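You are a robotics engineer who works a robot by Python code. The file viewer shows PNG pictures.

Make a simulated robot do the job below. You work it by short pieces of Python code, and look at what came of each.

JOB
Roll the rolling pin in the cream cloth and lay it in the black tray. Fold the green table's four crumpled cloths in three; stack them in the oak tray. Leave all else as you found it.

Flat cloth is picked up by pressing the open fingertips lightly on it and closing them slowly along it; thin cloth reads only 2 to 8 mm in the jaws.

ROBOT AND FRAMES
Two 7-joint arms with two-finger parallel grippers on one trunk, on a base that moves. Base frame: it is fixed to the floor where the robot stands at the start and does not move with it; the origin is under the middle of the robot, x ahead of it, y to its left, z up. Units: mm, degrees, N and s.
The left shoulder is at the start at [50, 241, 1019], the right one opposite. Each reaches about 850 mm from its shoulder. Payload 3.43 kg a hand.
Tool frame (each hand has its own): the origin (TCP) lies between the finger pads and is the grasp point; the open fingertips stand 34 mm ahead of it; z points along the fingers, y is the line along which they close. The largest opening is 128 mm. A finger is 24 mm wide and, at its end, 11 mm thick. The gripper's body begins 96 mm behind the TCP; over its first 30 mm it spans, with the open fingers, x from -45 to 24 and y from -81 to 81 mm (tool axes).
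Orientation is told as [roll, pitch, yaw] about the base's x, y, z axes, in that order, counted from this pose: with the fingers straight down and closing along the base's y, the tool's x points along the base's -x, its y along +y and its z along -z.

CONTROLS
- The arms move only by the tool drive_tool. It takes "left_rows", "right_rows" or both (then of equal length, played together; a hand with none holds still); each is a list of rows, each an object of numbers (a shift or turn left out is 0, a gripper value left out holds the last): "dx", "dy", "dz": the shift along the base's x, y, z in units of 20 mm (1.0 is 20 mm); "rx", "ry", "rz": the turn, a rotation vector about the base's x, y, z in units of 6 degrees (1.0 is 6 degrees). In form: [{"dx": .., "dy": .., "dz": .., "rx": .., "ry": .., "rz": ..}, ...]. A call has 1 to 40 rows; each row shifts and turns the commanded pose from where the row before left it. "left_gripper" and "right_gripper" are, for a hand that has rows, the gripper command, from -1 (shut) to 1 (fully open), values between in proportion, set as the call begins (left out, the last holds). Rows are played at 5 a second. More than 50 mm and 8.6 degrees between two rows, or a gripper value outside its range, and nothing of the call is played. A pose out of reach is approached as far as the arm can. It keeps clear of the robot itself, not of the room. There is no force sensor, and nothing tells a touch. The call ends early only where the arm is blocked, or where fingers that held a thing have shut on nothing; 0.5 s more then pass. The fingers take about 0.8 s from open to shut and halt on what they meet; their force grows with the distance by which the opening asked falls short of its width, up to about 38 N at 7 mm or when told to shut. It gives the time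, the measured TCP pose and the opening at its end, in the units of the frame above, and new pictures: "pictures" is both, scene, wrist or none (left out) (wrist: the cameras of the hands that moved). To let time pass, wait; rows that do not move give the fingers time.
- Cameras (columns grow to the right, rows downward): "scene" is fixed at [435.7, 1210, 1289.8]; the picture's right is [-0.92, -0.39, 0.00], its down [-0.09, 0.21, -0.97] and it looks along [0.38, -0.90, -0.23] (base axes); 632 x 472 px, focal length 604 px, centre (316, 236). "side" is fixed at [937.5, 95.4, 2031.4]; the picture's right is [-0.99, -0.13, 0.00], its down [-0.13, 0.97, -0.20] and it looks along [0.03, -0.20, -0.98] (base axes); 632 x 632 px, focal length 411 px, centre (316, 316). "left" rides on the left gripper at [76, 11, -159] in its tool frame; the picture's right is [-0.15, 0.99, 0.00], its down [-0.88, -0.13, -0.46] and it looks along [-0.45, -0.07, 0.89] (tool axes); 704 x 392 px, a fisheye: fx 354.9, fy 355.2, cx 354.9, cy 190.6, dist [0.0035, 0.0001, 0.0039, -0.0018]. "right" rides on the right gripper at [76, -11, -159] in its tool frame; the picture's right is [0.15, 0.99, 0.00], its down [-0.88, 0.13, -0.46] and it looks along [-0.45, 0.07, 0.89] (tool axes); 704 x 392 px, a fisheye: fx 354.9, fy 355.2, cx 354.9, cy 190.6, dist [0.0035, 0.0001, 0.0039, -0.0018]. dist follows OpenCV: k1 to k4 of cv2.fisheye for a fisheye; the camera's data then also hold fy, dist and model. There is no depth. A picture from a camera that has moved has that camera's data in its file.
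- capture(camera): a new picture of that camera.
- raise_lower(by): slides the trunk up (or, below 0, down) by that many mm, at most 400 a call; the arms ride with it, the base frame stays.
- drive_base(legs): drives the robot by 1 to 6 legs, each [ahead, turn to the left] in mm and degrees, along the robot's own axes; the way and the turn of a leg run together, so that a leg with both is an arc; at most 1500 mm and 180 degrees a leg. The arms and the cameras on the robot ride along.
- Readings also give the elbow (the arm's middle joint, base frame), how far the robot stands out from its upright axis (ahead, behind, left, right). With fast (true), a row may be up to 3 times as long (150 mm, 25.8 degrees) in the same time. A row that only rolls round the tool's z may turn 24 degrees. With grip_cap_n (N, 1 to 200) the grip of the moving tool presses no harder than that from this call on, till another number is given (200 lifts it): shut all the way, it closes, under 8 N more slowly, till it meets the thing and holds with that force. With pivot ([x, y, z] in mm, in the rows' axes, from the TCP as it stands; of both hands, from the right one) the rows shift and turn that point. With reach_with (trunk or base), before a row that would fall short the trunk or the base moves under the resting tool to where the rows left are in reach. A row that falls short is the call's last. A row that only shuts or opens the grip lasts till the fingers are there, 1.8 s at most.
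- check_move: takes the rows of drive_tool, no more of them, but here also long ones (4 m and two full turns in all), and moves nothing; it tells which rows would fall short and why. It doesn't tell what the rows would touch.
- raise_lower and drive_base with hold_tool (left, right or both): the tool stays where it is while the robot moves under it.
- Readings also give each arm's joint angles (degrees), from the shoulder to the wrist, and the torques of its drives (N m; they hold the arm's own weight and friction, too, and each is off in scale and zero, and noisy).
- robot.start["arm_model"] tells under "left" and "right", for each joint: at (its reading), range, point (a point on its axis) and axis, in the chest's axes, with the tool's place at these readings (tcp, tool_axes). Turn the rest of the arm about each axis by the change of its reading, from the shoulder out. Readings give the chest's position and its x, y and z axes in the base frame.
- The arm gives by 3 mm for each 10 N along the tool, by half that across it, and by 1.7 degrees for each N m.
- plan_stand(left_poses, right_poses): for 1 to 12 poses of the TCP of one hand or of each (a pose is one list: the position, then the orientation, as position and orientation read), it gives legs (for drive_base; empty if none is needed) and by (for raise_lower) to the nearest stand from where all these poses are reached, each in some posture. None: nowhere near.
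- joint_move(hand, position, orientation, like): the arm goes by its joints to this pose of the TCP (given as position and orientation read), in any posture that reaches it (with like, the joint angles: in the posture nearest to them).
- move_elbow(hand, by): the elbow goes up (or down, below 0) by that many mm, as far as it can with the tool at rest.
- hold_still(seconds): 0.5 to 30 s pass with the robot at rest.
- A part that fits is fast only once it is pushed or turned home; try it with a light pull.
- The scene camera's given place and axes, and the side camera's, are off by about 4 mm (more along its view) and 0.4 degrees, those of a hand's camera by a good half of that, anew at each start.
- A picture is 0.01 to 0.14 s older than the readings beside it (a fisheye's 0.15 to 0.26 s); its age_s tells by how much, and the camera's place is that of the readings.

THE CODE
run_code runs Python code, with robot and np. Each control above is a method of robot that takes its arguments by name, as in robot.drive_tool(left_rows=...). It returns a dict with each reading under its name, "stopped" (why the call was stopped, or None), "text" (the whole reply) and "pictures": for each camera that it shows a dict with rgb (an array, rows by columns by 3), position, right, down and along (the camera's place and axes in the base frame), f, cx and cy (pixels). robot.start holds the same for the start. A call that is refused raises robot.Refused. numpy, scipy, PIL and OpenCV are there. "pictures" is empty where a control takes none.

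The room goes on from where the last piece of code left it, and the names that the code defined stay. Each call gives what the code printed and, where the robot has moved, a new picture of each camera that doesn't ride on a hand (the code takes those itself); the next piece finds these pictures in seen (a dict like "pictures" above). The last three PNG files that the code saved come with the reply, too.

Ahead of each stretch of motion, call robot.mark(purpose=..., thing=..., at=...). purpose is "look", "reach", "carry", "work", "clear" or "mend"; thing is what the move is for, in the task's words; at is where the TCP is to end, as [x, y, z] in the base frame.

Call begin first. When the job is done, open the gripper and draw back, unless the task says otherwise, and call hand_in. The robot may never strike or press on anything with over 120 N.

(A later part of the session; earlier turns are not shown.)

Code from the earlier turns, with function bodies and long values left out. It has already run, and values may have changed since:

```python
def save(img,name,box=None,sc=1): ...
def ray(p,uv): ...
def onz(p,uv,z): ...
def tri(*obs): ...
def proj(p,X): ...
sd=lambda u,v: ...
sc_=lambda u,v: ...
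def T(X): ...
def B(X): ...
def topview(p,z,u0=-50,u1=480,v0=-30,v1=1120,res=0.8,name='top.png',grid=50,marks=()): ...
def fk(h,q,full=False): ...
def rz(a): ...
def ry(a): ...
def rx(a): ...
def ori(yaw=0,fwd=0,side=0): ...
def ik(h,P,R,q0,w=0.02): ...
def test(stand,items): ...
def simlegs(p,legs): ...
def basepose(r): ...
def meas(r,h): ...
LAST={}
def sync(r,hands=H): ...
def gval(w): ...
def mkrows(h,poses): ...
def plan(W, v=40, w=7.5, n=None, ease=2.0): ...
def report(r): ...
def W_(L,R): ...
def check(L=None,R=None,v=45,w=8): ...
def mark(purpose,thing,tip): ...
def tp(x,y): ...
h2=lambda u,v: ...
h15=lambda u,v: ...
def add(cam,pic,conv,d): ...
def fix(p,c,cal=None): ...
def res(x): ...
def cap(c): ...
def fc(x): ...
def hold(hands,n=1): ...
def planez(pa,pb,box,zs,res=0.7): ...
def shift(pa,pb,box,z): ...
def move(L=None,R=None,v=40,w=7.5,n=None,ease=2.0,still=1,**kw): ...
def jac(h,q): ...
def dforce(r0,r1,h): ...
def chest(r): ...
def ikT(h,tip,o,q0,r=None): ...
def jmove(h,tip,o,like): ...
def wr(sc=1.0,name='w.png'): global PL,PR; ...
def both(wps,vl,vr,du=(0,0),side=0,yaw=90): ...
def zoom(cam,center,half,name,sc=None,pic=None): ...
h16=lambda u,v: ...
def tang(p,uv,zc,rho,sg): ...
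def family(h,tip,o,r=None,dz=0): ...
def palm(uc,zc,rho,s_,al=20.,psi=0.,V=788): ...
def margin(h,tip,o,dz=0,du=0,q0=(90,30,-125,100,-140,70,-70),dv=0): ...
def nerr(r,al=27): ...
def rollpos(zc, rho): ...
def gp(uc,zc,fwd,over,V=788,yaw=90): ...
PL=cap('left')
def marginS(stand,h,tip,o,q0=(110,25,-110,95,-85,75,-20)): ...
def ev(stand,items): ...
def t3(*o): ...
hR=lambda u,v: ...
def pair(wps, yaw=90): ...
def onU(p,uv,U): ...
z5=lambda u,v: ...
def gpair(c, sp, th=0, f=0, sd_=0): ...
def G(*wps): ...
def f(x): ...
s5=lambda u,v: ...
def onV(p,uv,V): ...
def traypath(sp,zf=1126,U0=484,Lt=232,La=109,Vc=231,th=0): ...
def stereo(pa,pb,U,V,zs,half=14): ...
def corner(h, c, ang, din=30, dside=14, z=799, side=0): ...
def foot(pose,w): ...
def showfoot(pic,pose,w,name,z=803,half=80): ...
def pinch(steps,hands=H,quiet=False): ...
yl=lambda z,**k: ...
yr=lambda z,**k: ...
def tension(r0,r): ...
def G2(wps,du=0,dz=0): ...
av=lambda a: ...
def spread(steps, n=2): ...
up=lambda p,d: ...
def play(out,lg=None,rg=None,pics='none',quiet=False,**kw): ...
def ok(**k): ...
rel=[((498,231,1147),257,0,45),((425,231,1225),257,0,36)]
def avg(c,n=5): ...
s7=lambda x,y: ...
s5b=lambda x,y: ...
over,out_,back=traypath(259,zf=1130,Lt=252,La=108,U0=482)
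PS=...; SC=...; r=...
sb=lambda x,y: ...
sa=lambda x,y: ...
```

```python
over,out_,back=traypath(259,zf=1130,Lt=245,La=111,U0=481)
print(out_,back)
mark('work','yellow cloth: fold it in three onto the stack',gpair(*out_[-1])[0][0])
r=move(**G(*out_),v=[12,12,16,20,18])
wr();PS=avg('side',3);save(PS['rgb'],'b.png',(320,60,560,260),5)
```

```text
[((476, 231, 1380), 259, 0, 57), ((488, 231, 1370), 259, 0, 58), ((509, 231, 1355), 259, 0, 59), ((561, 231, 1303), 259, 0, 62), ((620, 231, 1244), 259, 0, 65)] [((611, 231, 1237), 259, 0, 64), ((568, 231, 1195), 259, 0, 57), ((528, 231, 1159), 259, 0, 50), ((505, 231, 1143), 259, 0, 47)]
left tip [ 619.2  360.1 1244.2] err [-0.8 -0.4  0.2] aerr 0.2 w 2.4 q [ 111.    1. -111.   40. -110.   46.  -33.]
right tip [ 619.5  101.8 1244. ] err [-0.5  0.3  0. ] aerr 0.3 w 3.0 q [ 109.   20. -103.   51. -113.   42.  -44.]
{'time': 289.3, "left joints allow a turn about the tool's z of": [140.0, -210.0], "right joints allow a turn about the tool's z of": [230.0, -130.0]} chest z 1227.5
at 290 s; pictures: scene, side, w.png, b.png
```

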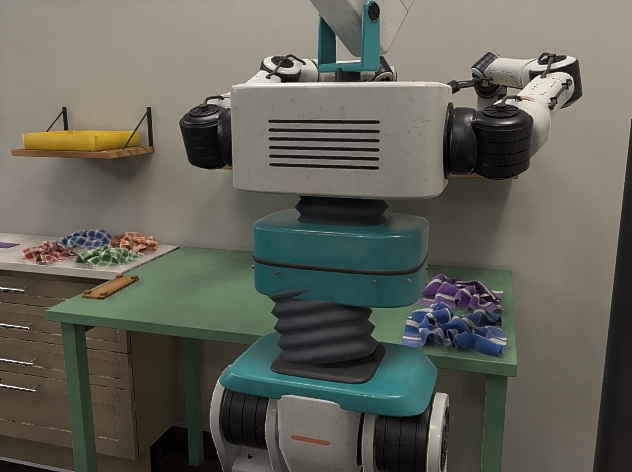

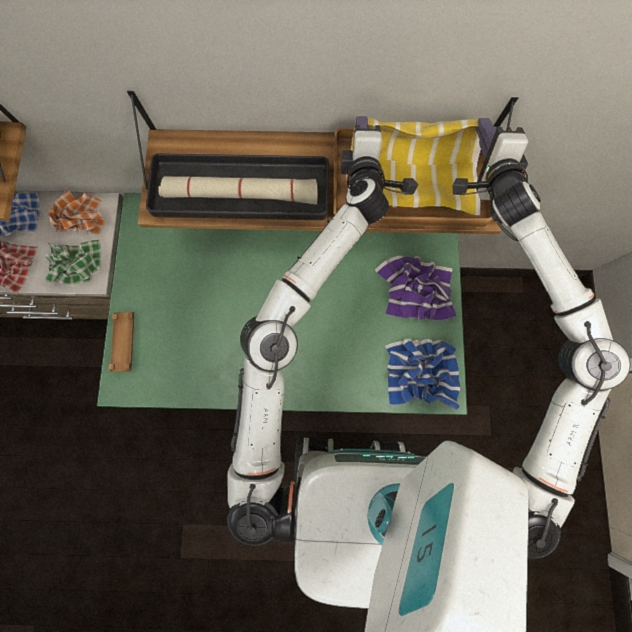

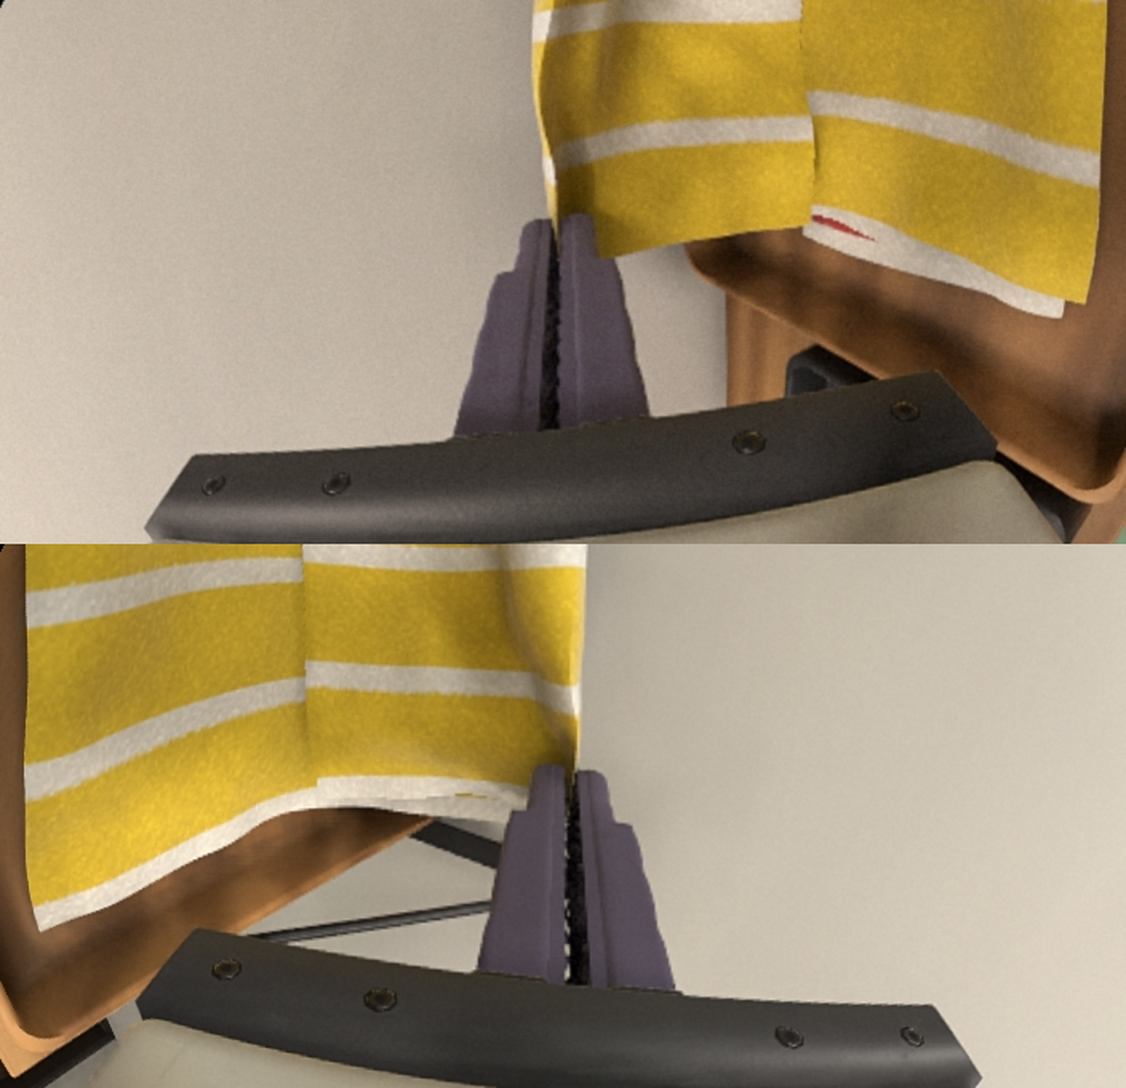

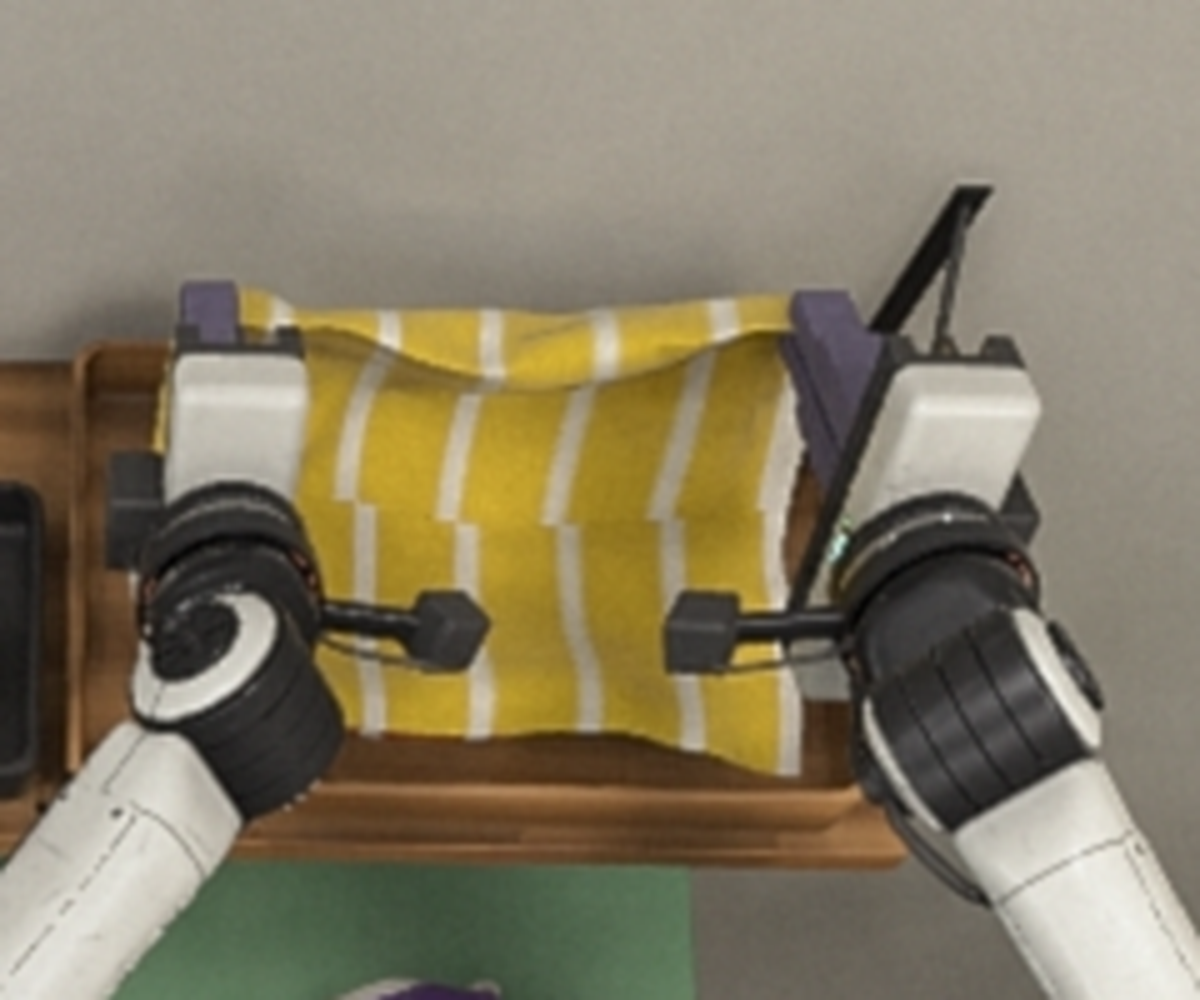

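```python
print('A corner R',t3((PS,sb(782,512)),(PR,hR(318,798))))
print('A s1',t3((PS,sb(660,518)),(PR,hR(306,673))))
print('A s2',t3((PS,sb(555,523)),(PR,hR(303,555))))
print('A s4',t3((PS,sb(347,500)),(PL,h16(801,8))))
print('first s1',t3((PS,sb(694,750)),(PR,hR(26,783))))
print('first s2',t3((PS,sb(590,732)),(PR,hR(27,610))))
print('first cR',t3((PS,sb(800,775)),(PR,hR(40,930))))
print('first cL',T(onz(PL,h16(1087,303),1128)).round(),T(onz(PL,h16(1100,170),1133)).round(),'red cL',T(onz(PL,h16(1063,316),1129)).round())
print('A L',[T(onz(PL,h16(811,222),z)).round() for z in (1130,1135,1140)])
```

```text
A corner R (array([ 595.5,   77.2, 1136.6]), np.float64(2.0))
A s1 (array([ 585.7,  136.3, 1142.7]), np.float64(0.5))
A s2 (array([ 588.1,  182.9, 1133.5]), np.float64(0.3))
A s4 (array([ 593.9,  282.9, 1140.1]), np.float64(0.9))
first s1 (array([ 474.6,  120.9, 1129.3]), np.float64(1.0))
first s2 (array([ 479. ,  171.7, 1137.7]), np.float64(1.1))
first cR (array([ 467. ,   67.9, 1120.5]), np.float64(0.8))
first cL [ 475.  366. 1128.] [ 478.  323. 1133.] red cL [ 482.  373. 1129.]
A L [array([ 602.,  375., 1130.]), array([ 598.,  373., 1135.]), array([ 593.,  371., 1140.])]
at 290 s; pictures: none, as the robot has not moved
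```

```python
W=lambda u,z,f,sp=260:((u,231,z),sp,0,f)
back=[W(600,1238,63),W(553,1197,55),W(513,1164,45),W(486,1149,38)]
if ok(**G(*back)):
    r0=LAST['r']
    r=move(**G(*back),v=[14,18,18,14],w=5)
    print(dforce(r0,r,'left'),dforce(r0,r,'right'))
    wr();PS=avg('side',3);save(PS['rgb'],'b.png',(320,60,560,260),5)
```

```text
4 rows: every row is in reach
left tip [ 485.3  361.1 1149.1] err [-0.7  0.1  0.1] aerr 0.2 w 2.1 q [ 115.   11. -107.   65.  -94.   67.  -33.]
right tip [ 485.8  102.1 1149.9] err [-0.2  1.1  0.9] aerr 0.4 w 3.0 q [ 113.   30. -103.   73.  -96.   66.  -45.]
{'time': 292.3, "left joints allow a turn about the tool's z of": [140.0, -200.0], "right joints allow a turn about the tool's z of": [220.0, -120.0]} chest z 1228.9
[0.2 1.1 1.1] [-0.1 -0.8  1. ]
at 294 s; pictures: scene, side, w.png, b.png
```

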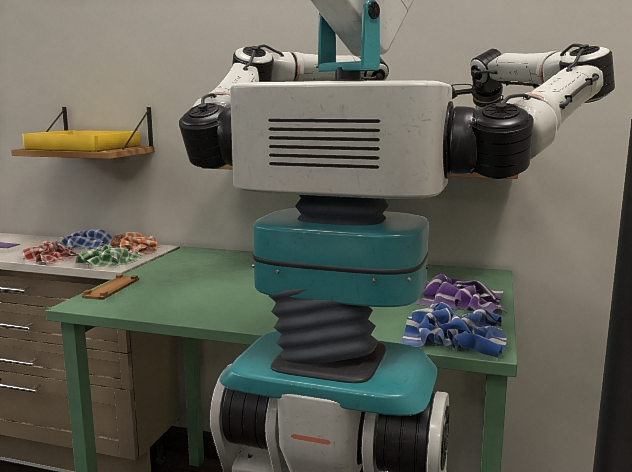

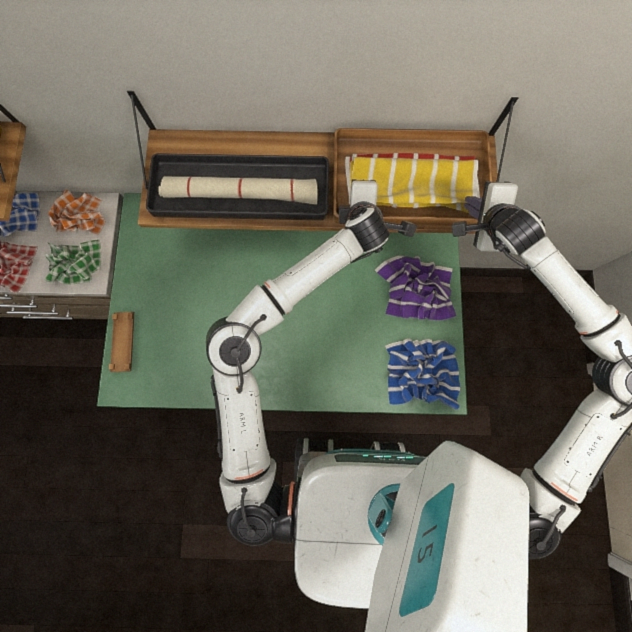

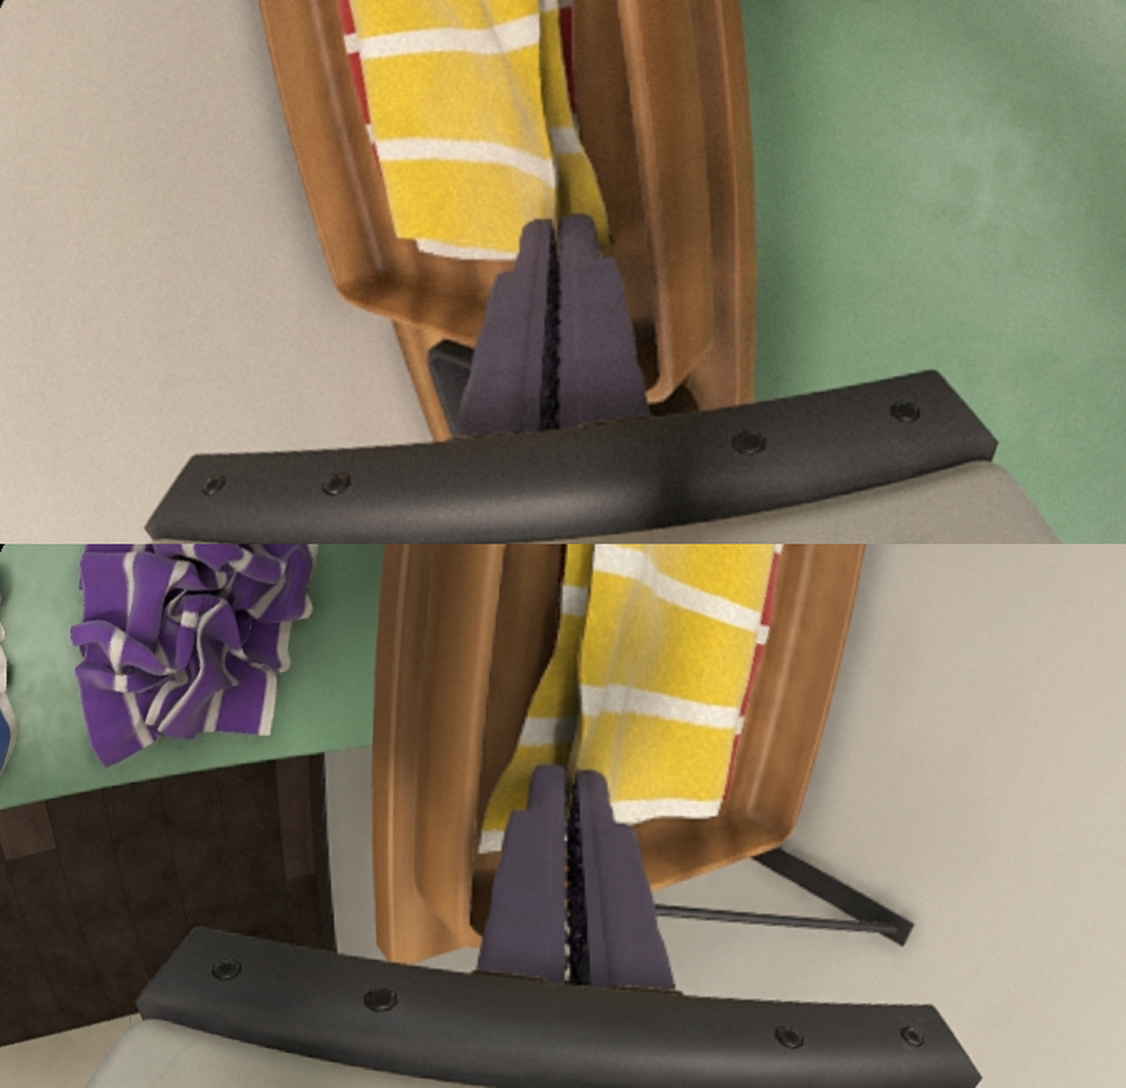

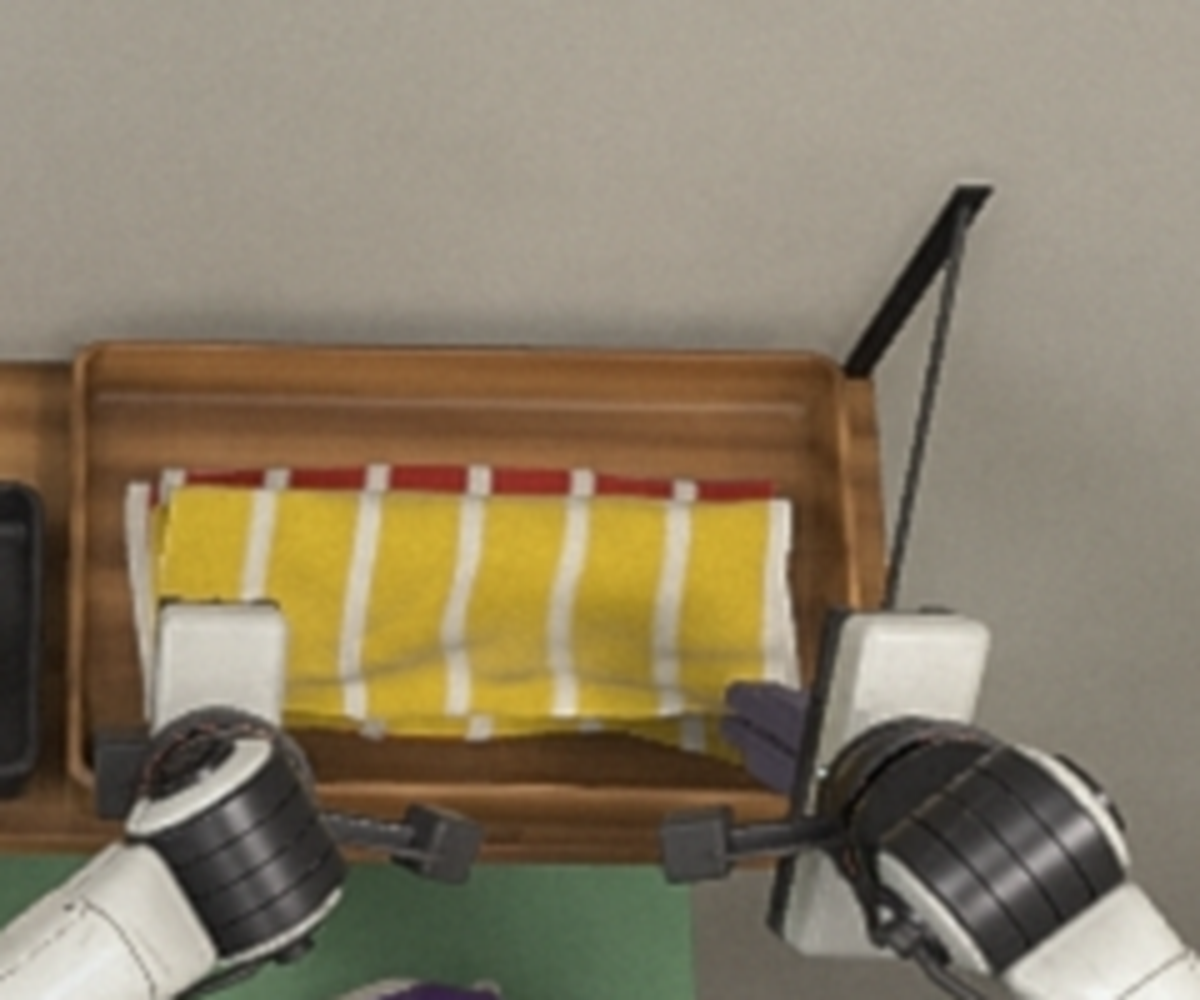

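```python
PS=avg('side',8);topview(PS,803,-20,500,-20,300,0.4,'top.png',25)
SC=avg('scene',8);save(SC['rgb'],'a.png',(395,262,525,367),9)
```

```text
at 299 s; pictures: top.png, a.png
```

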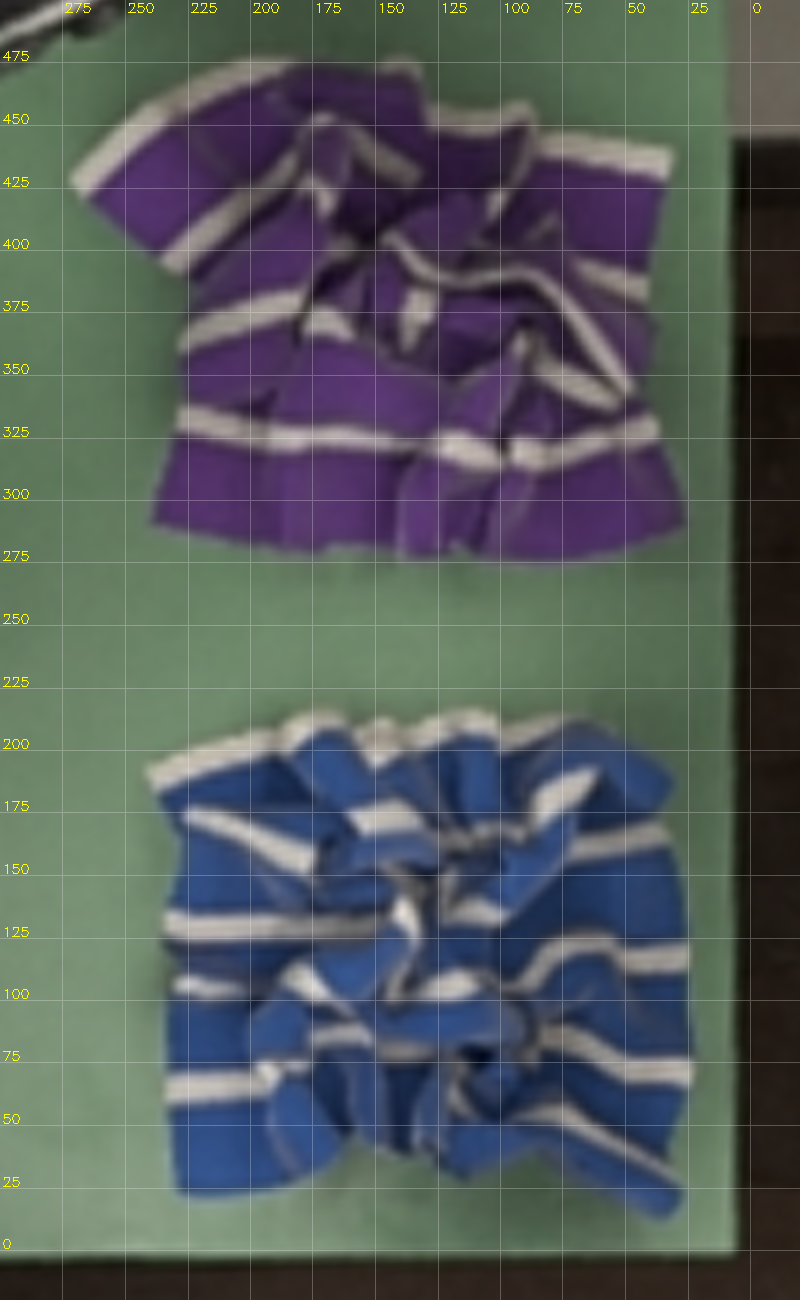

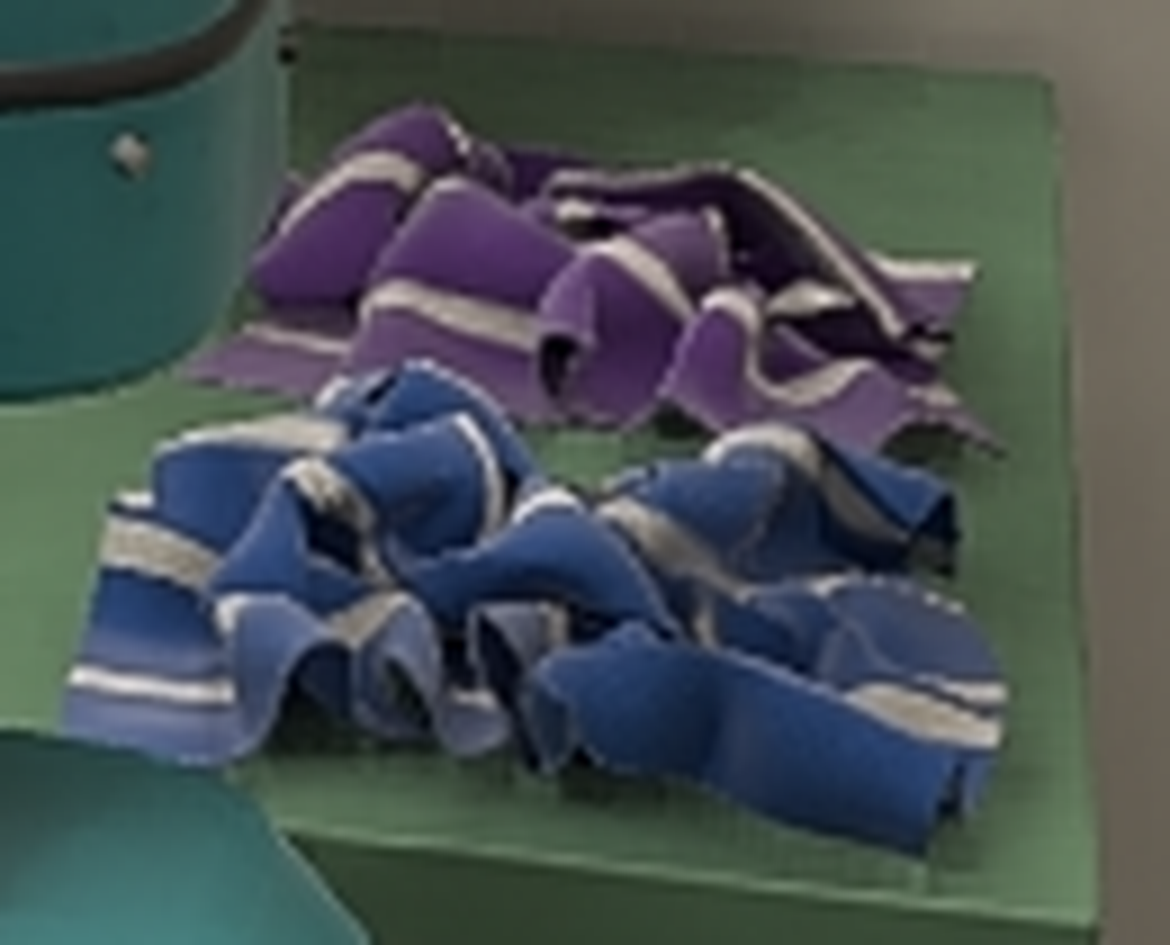

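```python
save(PS['rgb'],'a.png',(450,230,632,632),2.8)
for uv in ((593,270),(600,330),(587,370),(606,380),(612,500),(600,570)): print(uv,T(onz(PS,uv,0)).round())
print('ridge apex',t3((PS,proj(PS,B([27,29,803]))[0]),(SC,((995+.5)/9-.5+395,(750+.5)/9-.5+262))))
print('corner',t3((PS,proj(PS,B([12,37,803]))[0]),(SC,((922+.5)/9-.5+395,(855+.5)/9-.5+262))))
print('ridge2',t3((PS,proj(PS,B([52,85,803]))[0]),(SC,((730+.5)/9-.5+395,(648+.5)/9-.5+262))))
st=(-221.5,308,-1,1228)
bl=corner('left',(22,228),2,29);br=(np.array([27,42,801.]),rz(-39)@ori(-90,0,15))
print(br[1][:,2])
for h,p in (('left',bl),('right',br)): print(h,marginS(st,h,p[0],p[1]))
```

```text
(593, 270) [ 718. -962.    0.]
(600, 330) [ 405. -964.    0.]
(587, 370) [ 205. -878.    0.]
(606, 380) [ 159. -966.    0.]
(612, 500) [-389. -932.   -0.]
(600, 570) [-685. -845.    0.]
ridge apex (array([ 27.4,  30.9, 821. ]), np.float64(3.9))
corner (array([ 11.8,  39.2, 803.5]), np.float64(1.9))
ridge2 (array([ 52.1,  88.2, 828.4]), np.float64(4.1))
[ 0.2  0.2 -1. ]
left ((20, 2, 0), array([  68.3,   -3.4, -101.7,   98.4, -113. ,   83.6,   18.3]))
right ((3, 4, 0), array([  67.3,   85.9, -114. ,  140.7, -134.5,   49.4,   15.2]))
at 299 s; pictures: a.png
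```

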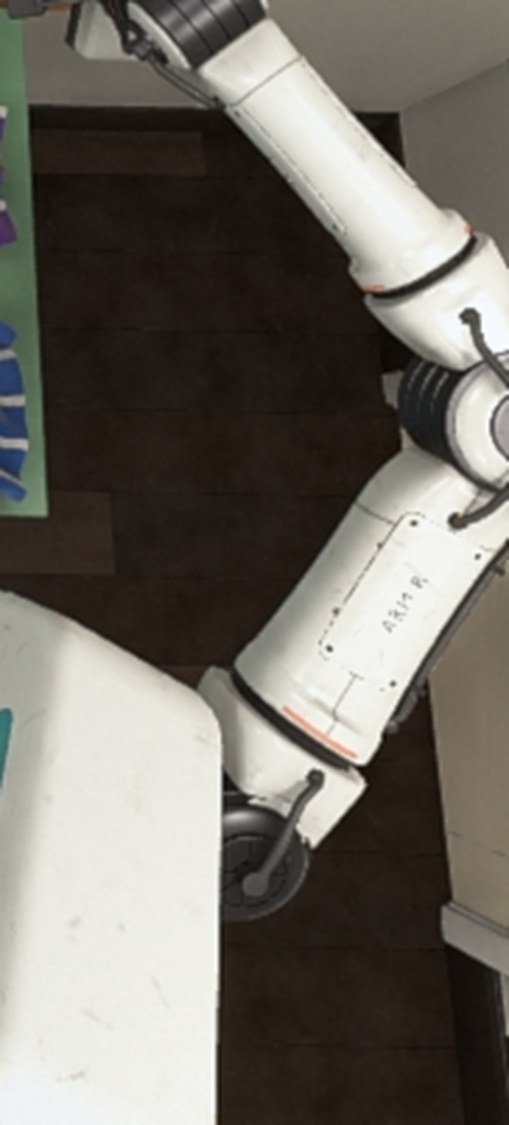

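```python
def camp(h,p):
    return p[0]+p[1]@np.array([76,11 if h=='left' else -11,-159-34])
for nm,R_ in dict(vert=rz(-39)@ori(-90,0,0),outV12=rx(12)@rz(-39)@ori(-90,0,0),outV12y25=rx(12)@rz(-25)@ori(-90,0,0),ax10=rz(-35)@ori(-90,0,10),ax12y25=rz(-25)@ori(-90,0,12)).items():
    p=(np.array([27,42,803.]),R_);print(nm,R_[:,2].round(2),marginS(st,'right',*p),'cam d',np.linalg.norm(camp('left',bl)-camp('right',p)).round(),camp('right',p).round())
print(camp('left',bl))
for pt in ((295,389.5),(285,381),(283,377),(280,385)):
    print(pt,marginS(st,'right',(*pt,799),(0,0,0)))
```

```text
vert [ 0.  0. -1.] ((6, 4, 0), array([  73.9,   70. , -113.2,  137.9, -123.8,   69.9,   23.3])) cam d 39.0 [ 66. 108. 996.]
outV12 [ 0.   0.2 -1. ] ((9, 4, 0), array([  73.8,   81.2, -113.4,  134.9, -114.5,   55. ,    5.7])) cam d 77.0 [  66.   66. 1006.]
outV12y25 [ 0.   0.2 -1. ] ((9, 4, 0), array([  74. ,   81.2, -113.5,  134.9, -114.5,   55. ,   -8.3])) cam d 67.0 [  49.   74. 1007.]
ax10 [ 0.1  0.1 -1. ] ((4, 4, 0), array([  70.5,   81.2, -113.6,  140.2, -129.6,   56.9,   12.7])) cam d 58.0 [  42.   82. 1006.]
ax12y25 [ 0.1  0.2 -1. ] ((5, 4, 0), array([  71.1,   83.3, -113.8,  138.8, -125.5,   53.4,   -2.1])) cam d 64.0 [  31.   78. 1008.]
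[ 43.1 138.7 992. ]
(295, 389.5) ((7, 2, 0), array([  71.7,  -16.5,  -91.6,   35.7, -103.3,   78. , -127.1]))
(285, 381) ((11, 2, 0), array([  72.2,  -12.2,  -93.2,   44.1, -102.8,   78. , -122.9]))
(283, 377) ((12, 2, 0), array([  72.5,  -10.9,  -93.9,   46.3, -102.3,   77.9, -121.9]))
(280, 385) ((11, 2, 0), array([  72. ,  -12.2,  -93.2,   45.2, -103.2,   78.2, -121.7]))
at 299 s; pictures: none, as the robot has not moved
```

```python
RB=rx(14)@rz(-39)@ori(-90,0,0);br=(np.array([27,42,803.]),RB)
rel1=[W(482,1145,33)]
rel2=[W(477,1155,33),W(460,1184,33),W(418,1220,32)]
g=G(*(rel1+rel2))
Lt_=[((300,325,1175),(90,24,0)),((140,250,970),(91,8,0)),up(bl,34)]
Rt_=[((300,88,1175),(-90,24,2)),((125,52,975),rx(10)@ori(-112,8,0)),(br[0]+[0,-10,45],RB)]
if ok(L=g['L']+Lt_,R=g['R']+Rt_):
    mark('clear','yellow cloth: let go of it on the stack',g['L'][-1][0])
    r=move(**G(*rel1),n=3,lg=14,rg=14,still=0,quiet=True)
    r=move(**G(*rel2),v=[10,20,30],still=0,quiet=True)
    wr(name='w0.png')
    mark('reach','blue cloth: its two near corners',bl[0])
    r=move(Lt_,Rt_,v=[42,45,36],lg=42,rg=42)
    wr();PS=avg('side',3);save(PS['rgb'],'b.png',(320,60,560,260),5)
```

```text
16 rows: every row is in reach
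left tip [ 50.4 214.7 832.7] err [-1.  -0.3 -0.3] aerr 0.4 w 42.3 q [  97.  -12. -118.  102.  -90.   60.   25.]
right tip [ 26.3  32.2 847.9] err [-0.7  0.2 -0.1] aerr 0.2 w 42.0 q [  92.   89. -122.  139. -104.   59.   -2.]
{'time': 307.9, "left joints allow a turn about the tool's z of": [190.0, -140.0], "right joints allow a turn about the tool's z of": [170.0, -170.0]} chest z 1228.0
at 308 s; pictures: scene, side, w0.png, w.png, b.png
```

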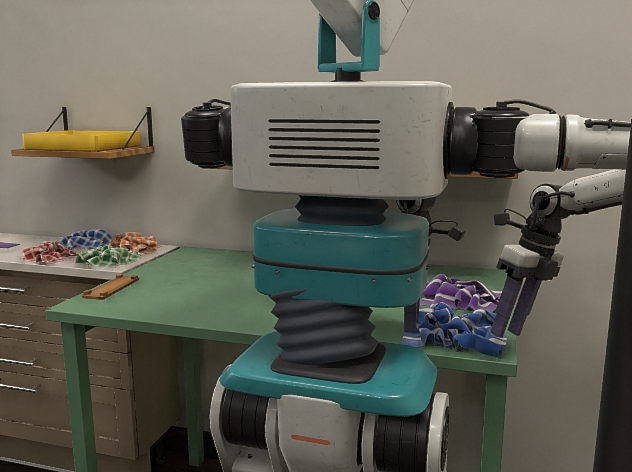

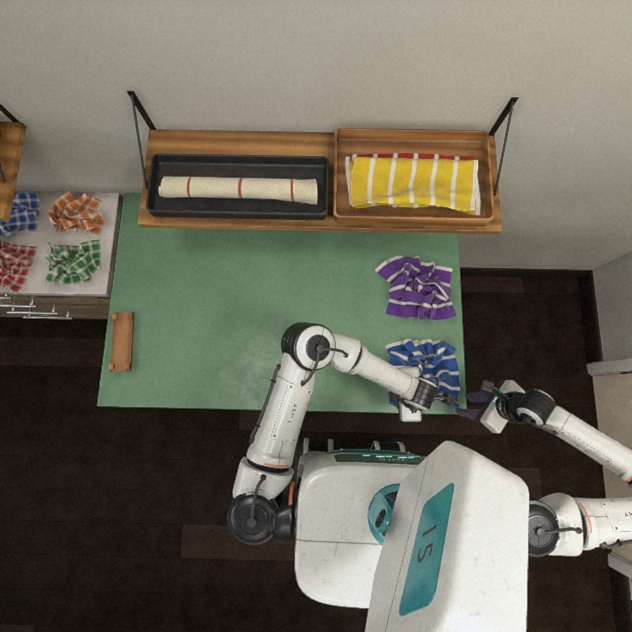

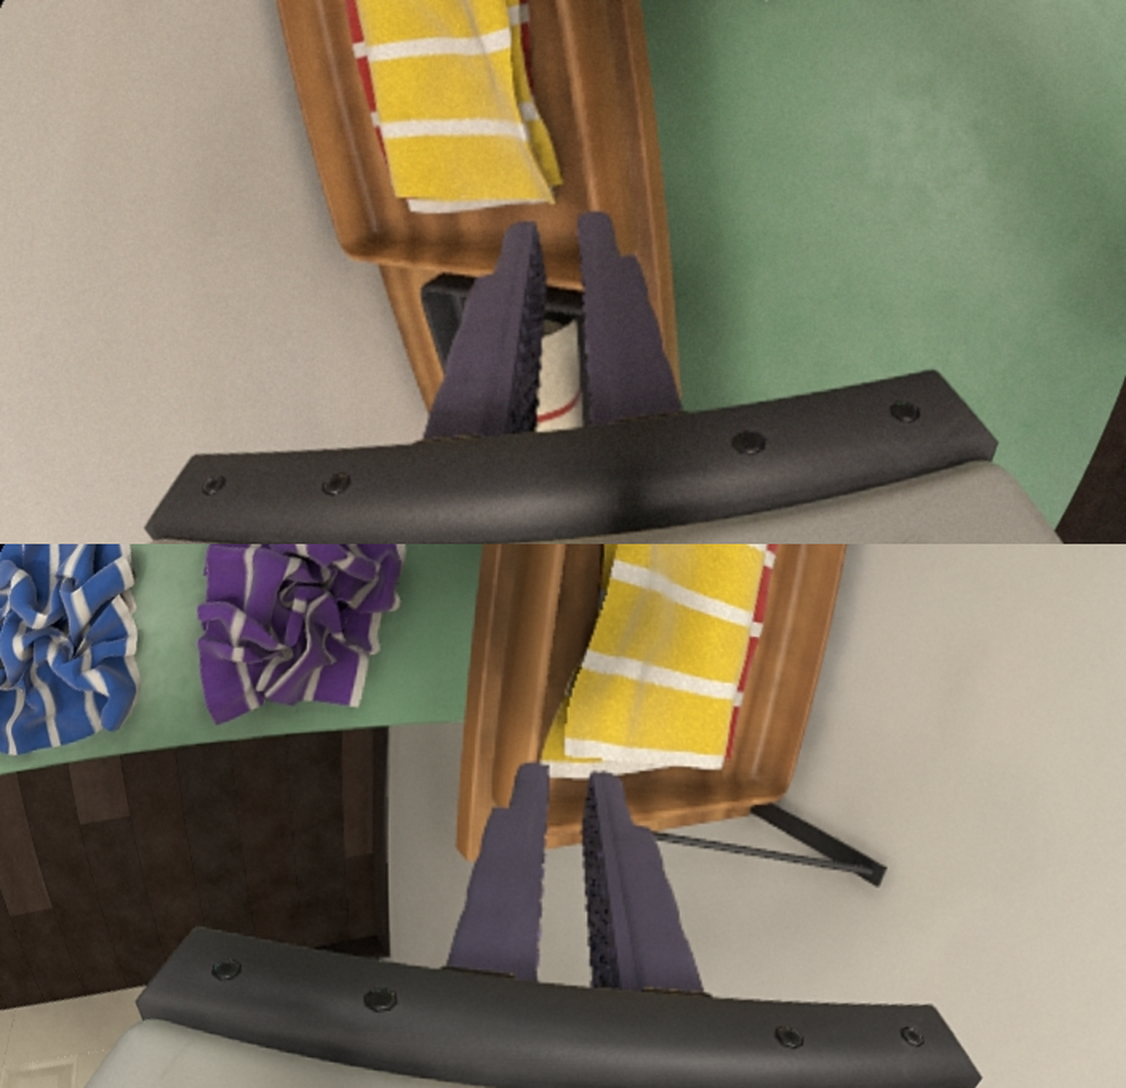

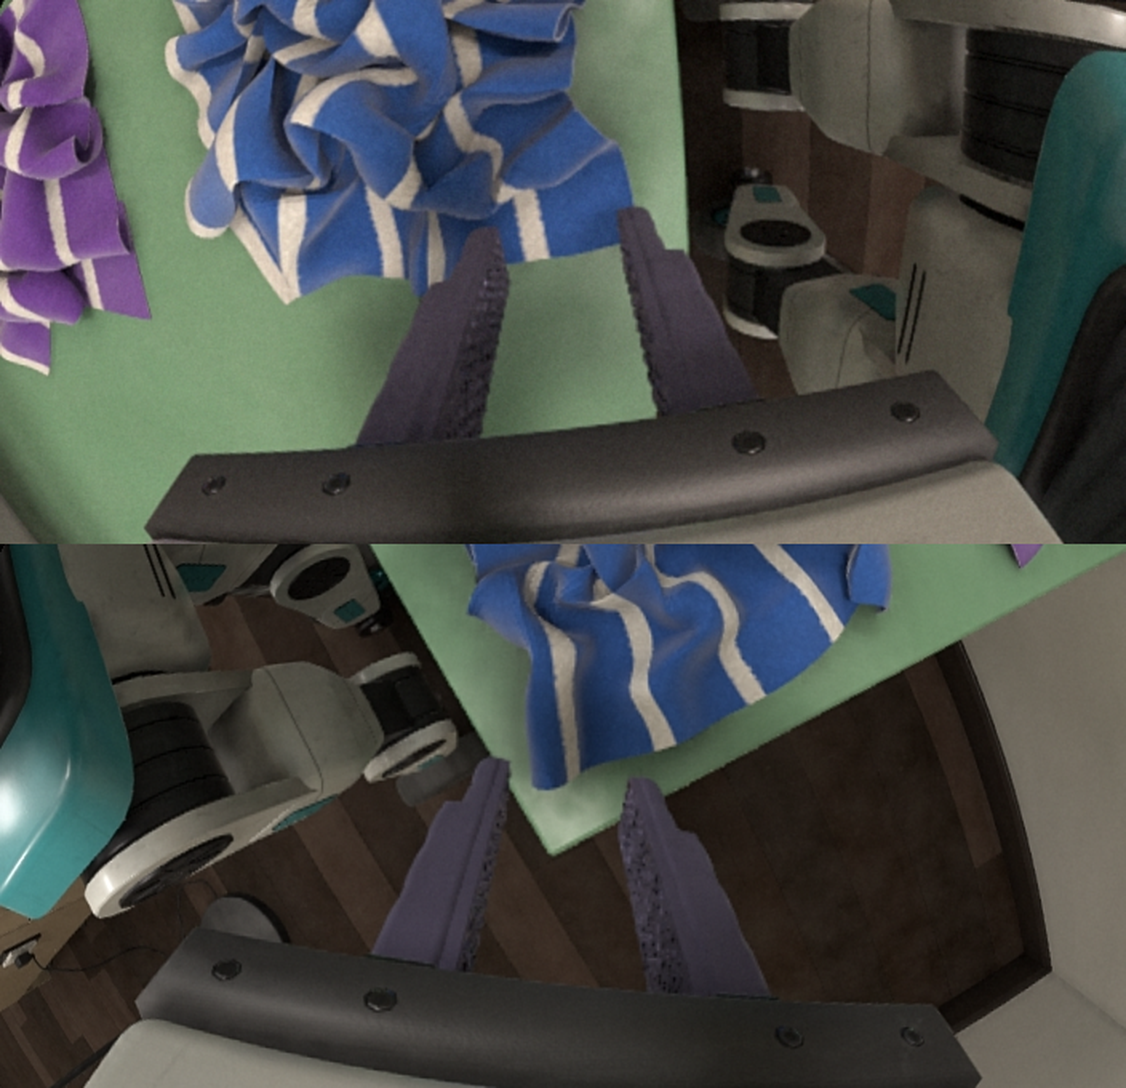

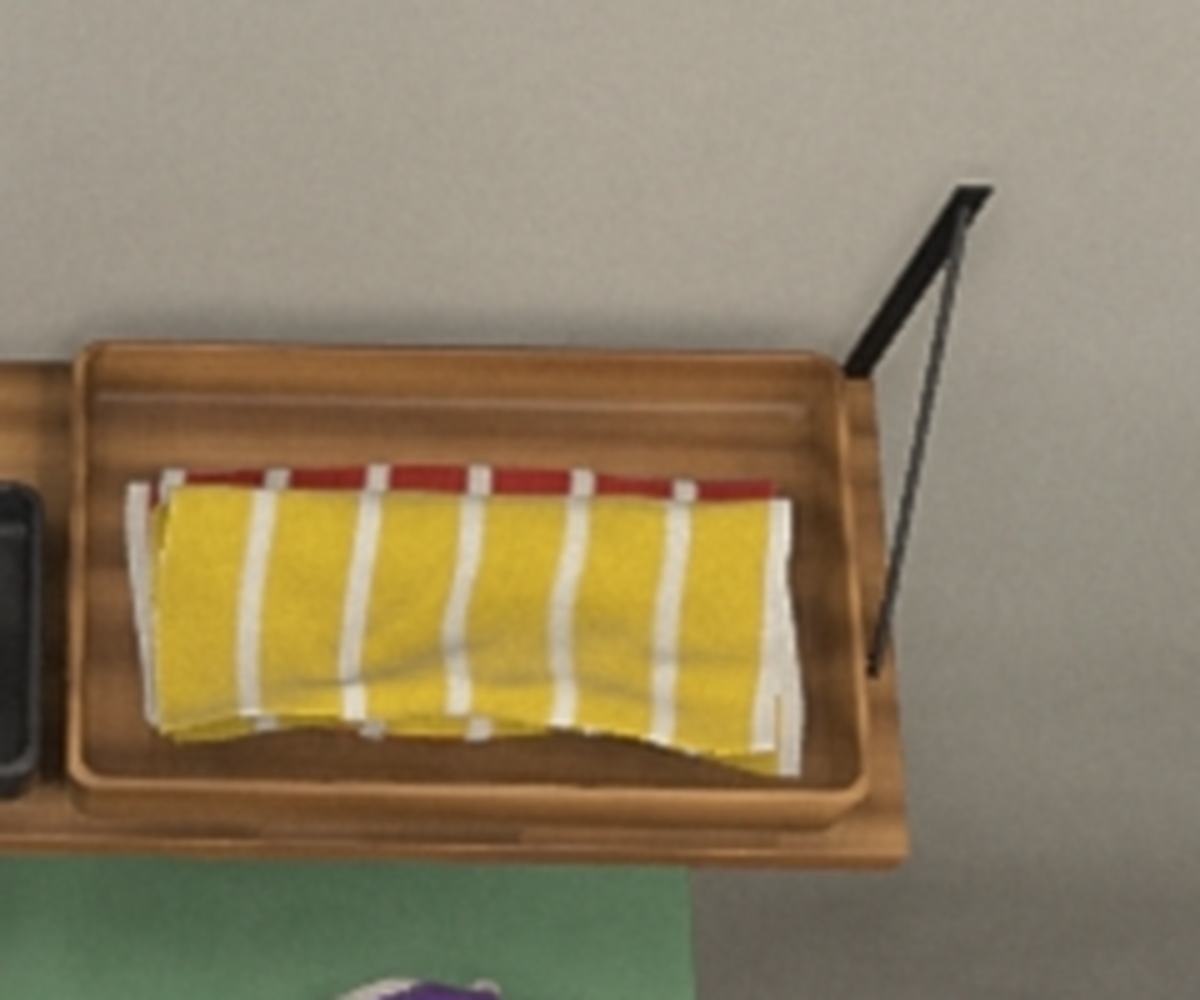

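```python
PL=avg('left',4);PR=avg('right',4);SC=avg('scene',6)
showfoot(PL,bl,42,'a.png',z=802);showfoot(PR,(br[0],rz(-39)@ori(-90,0,0)),42,'b.png',z=808)
s9=lambda x,y:((x+.5)/9-.5+395,(y+.5)/9-.5+262)
print('stripe end',t3((PR,hR(572,780)),(SC,s9(995,735))))
print('apex end',t3((PR,hR(548,788)),(SC,s9(960,750))))
save(SC['rgb'],'c.png',(395,262,535,367),9)
```

```text
stripe end (array([ 27.7,  31.5, 825.4]), np.float64(4.1))
apex end (array([ 17.5,  36. , 825.4]), np.float64(1.4))
at 308 s; pictures: a.png, b.png, c.png
```

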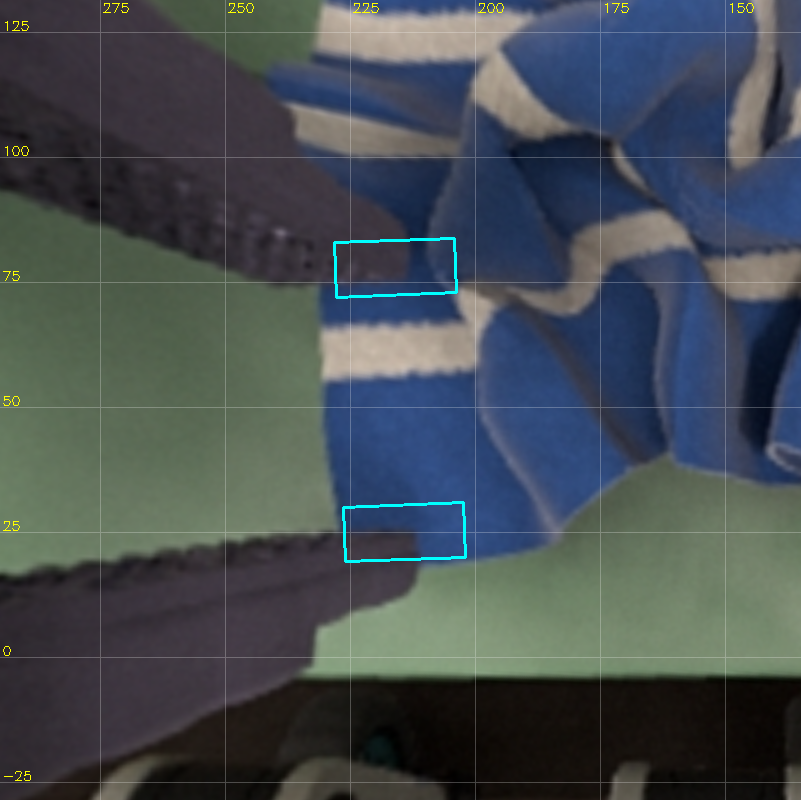

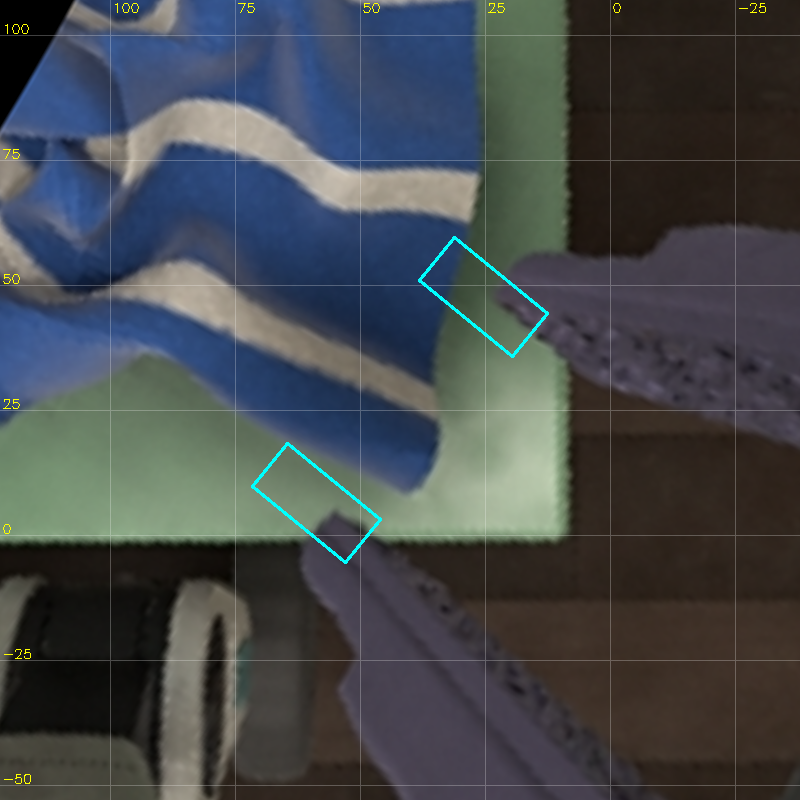

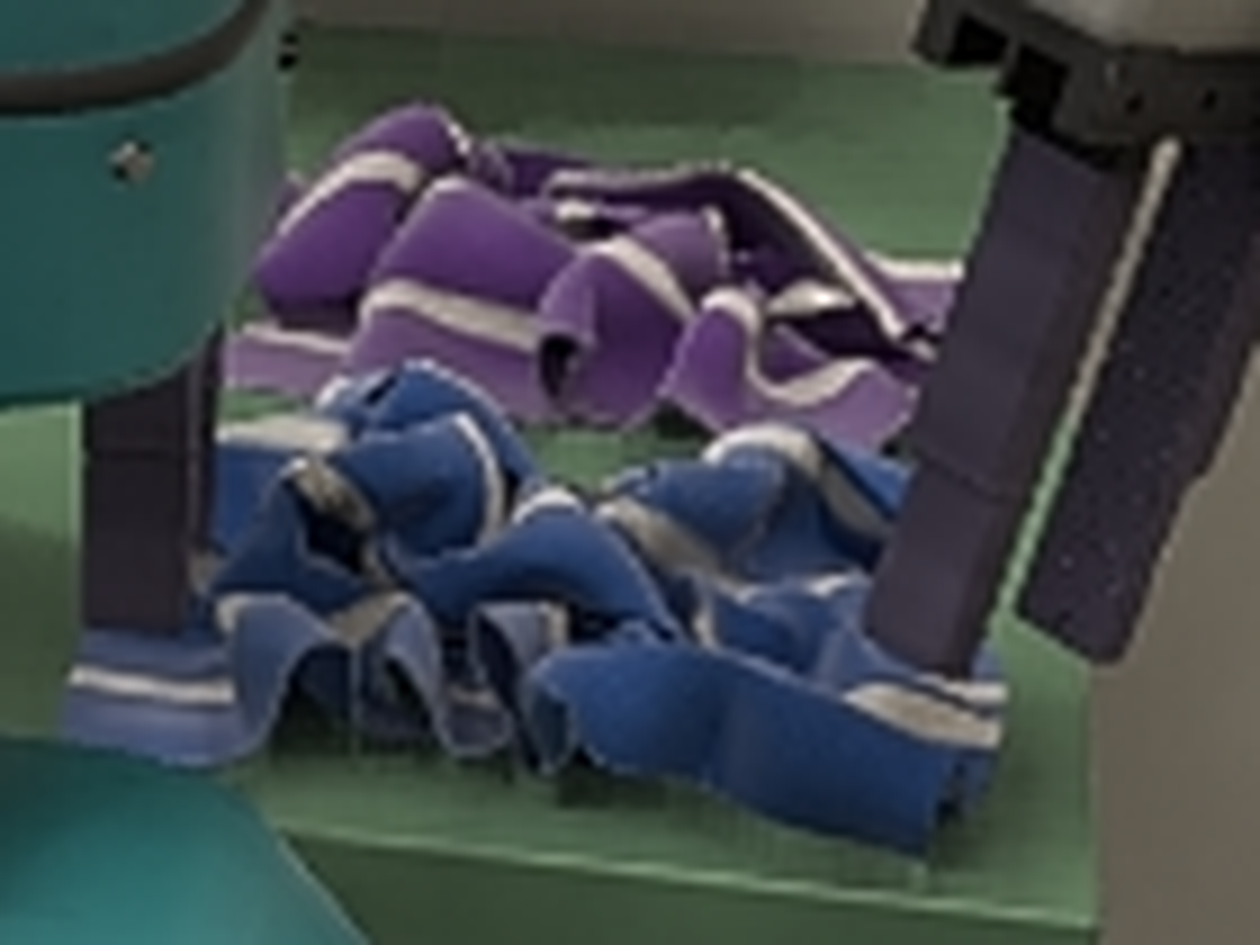

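```python
bl=(np.array([50.8,216.5,799.]),rz(3)@ori(90,0,0));RB=rx(14)@rz(-28)@ori(-90,0,0);br=(np.array([29.5,46,810.5]),RB)
Lw=[up(bl,9),bl];Rw=[(br[0]+[0,-3.5,14],RB),br]
if ok(L=Lw,R=Rw):
    r0=LAST['r'];r=move(Lw,Rw,n=5,still=0)
    fl,fr=dforce(r0,r,'left'),dforce(r0,r,'right');print(fl,fr)
    wr(name='w0.png')
    if fl[2]>3.5:
        mark('work','blue cloth: pinch its two near corners',bl[0])
        r=pinch((29,15,0))
    wr()
```

```text
2 rows: every row is in reach
left tip [ 50.2 216.5 801.5] err [-0.6  0.   2.5] aerr 0.4 w 42.3 q [  91.  -11. -120.  100.  -95.   60.   26.]
right tip [ 29.1  46.1 810.7] err [-0.4  0.1  0.2] aerr 0.3 w 42.0 q [  84.   82. -123.  135. -112.   53.   -6.]
{'time': 309.3, "left joints allow a turn about the tool's z of": [190.0, -150.0], "right joints allow a turn about the tool's z of": [180.0, -160.0]} chest z 1227.9
[ 0.1 -0.   5.1] [ 0.9  1.4 -4. ]
widths 2.4 2.7 t 313.0
at 313 s; pictures: scene, side, w0.png, w.png
```

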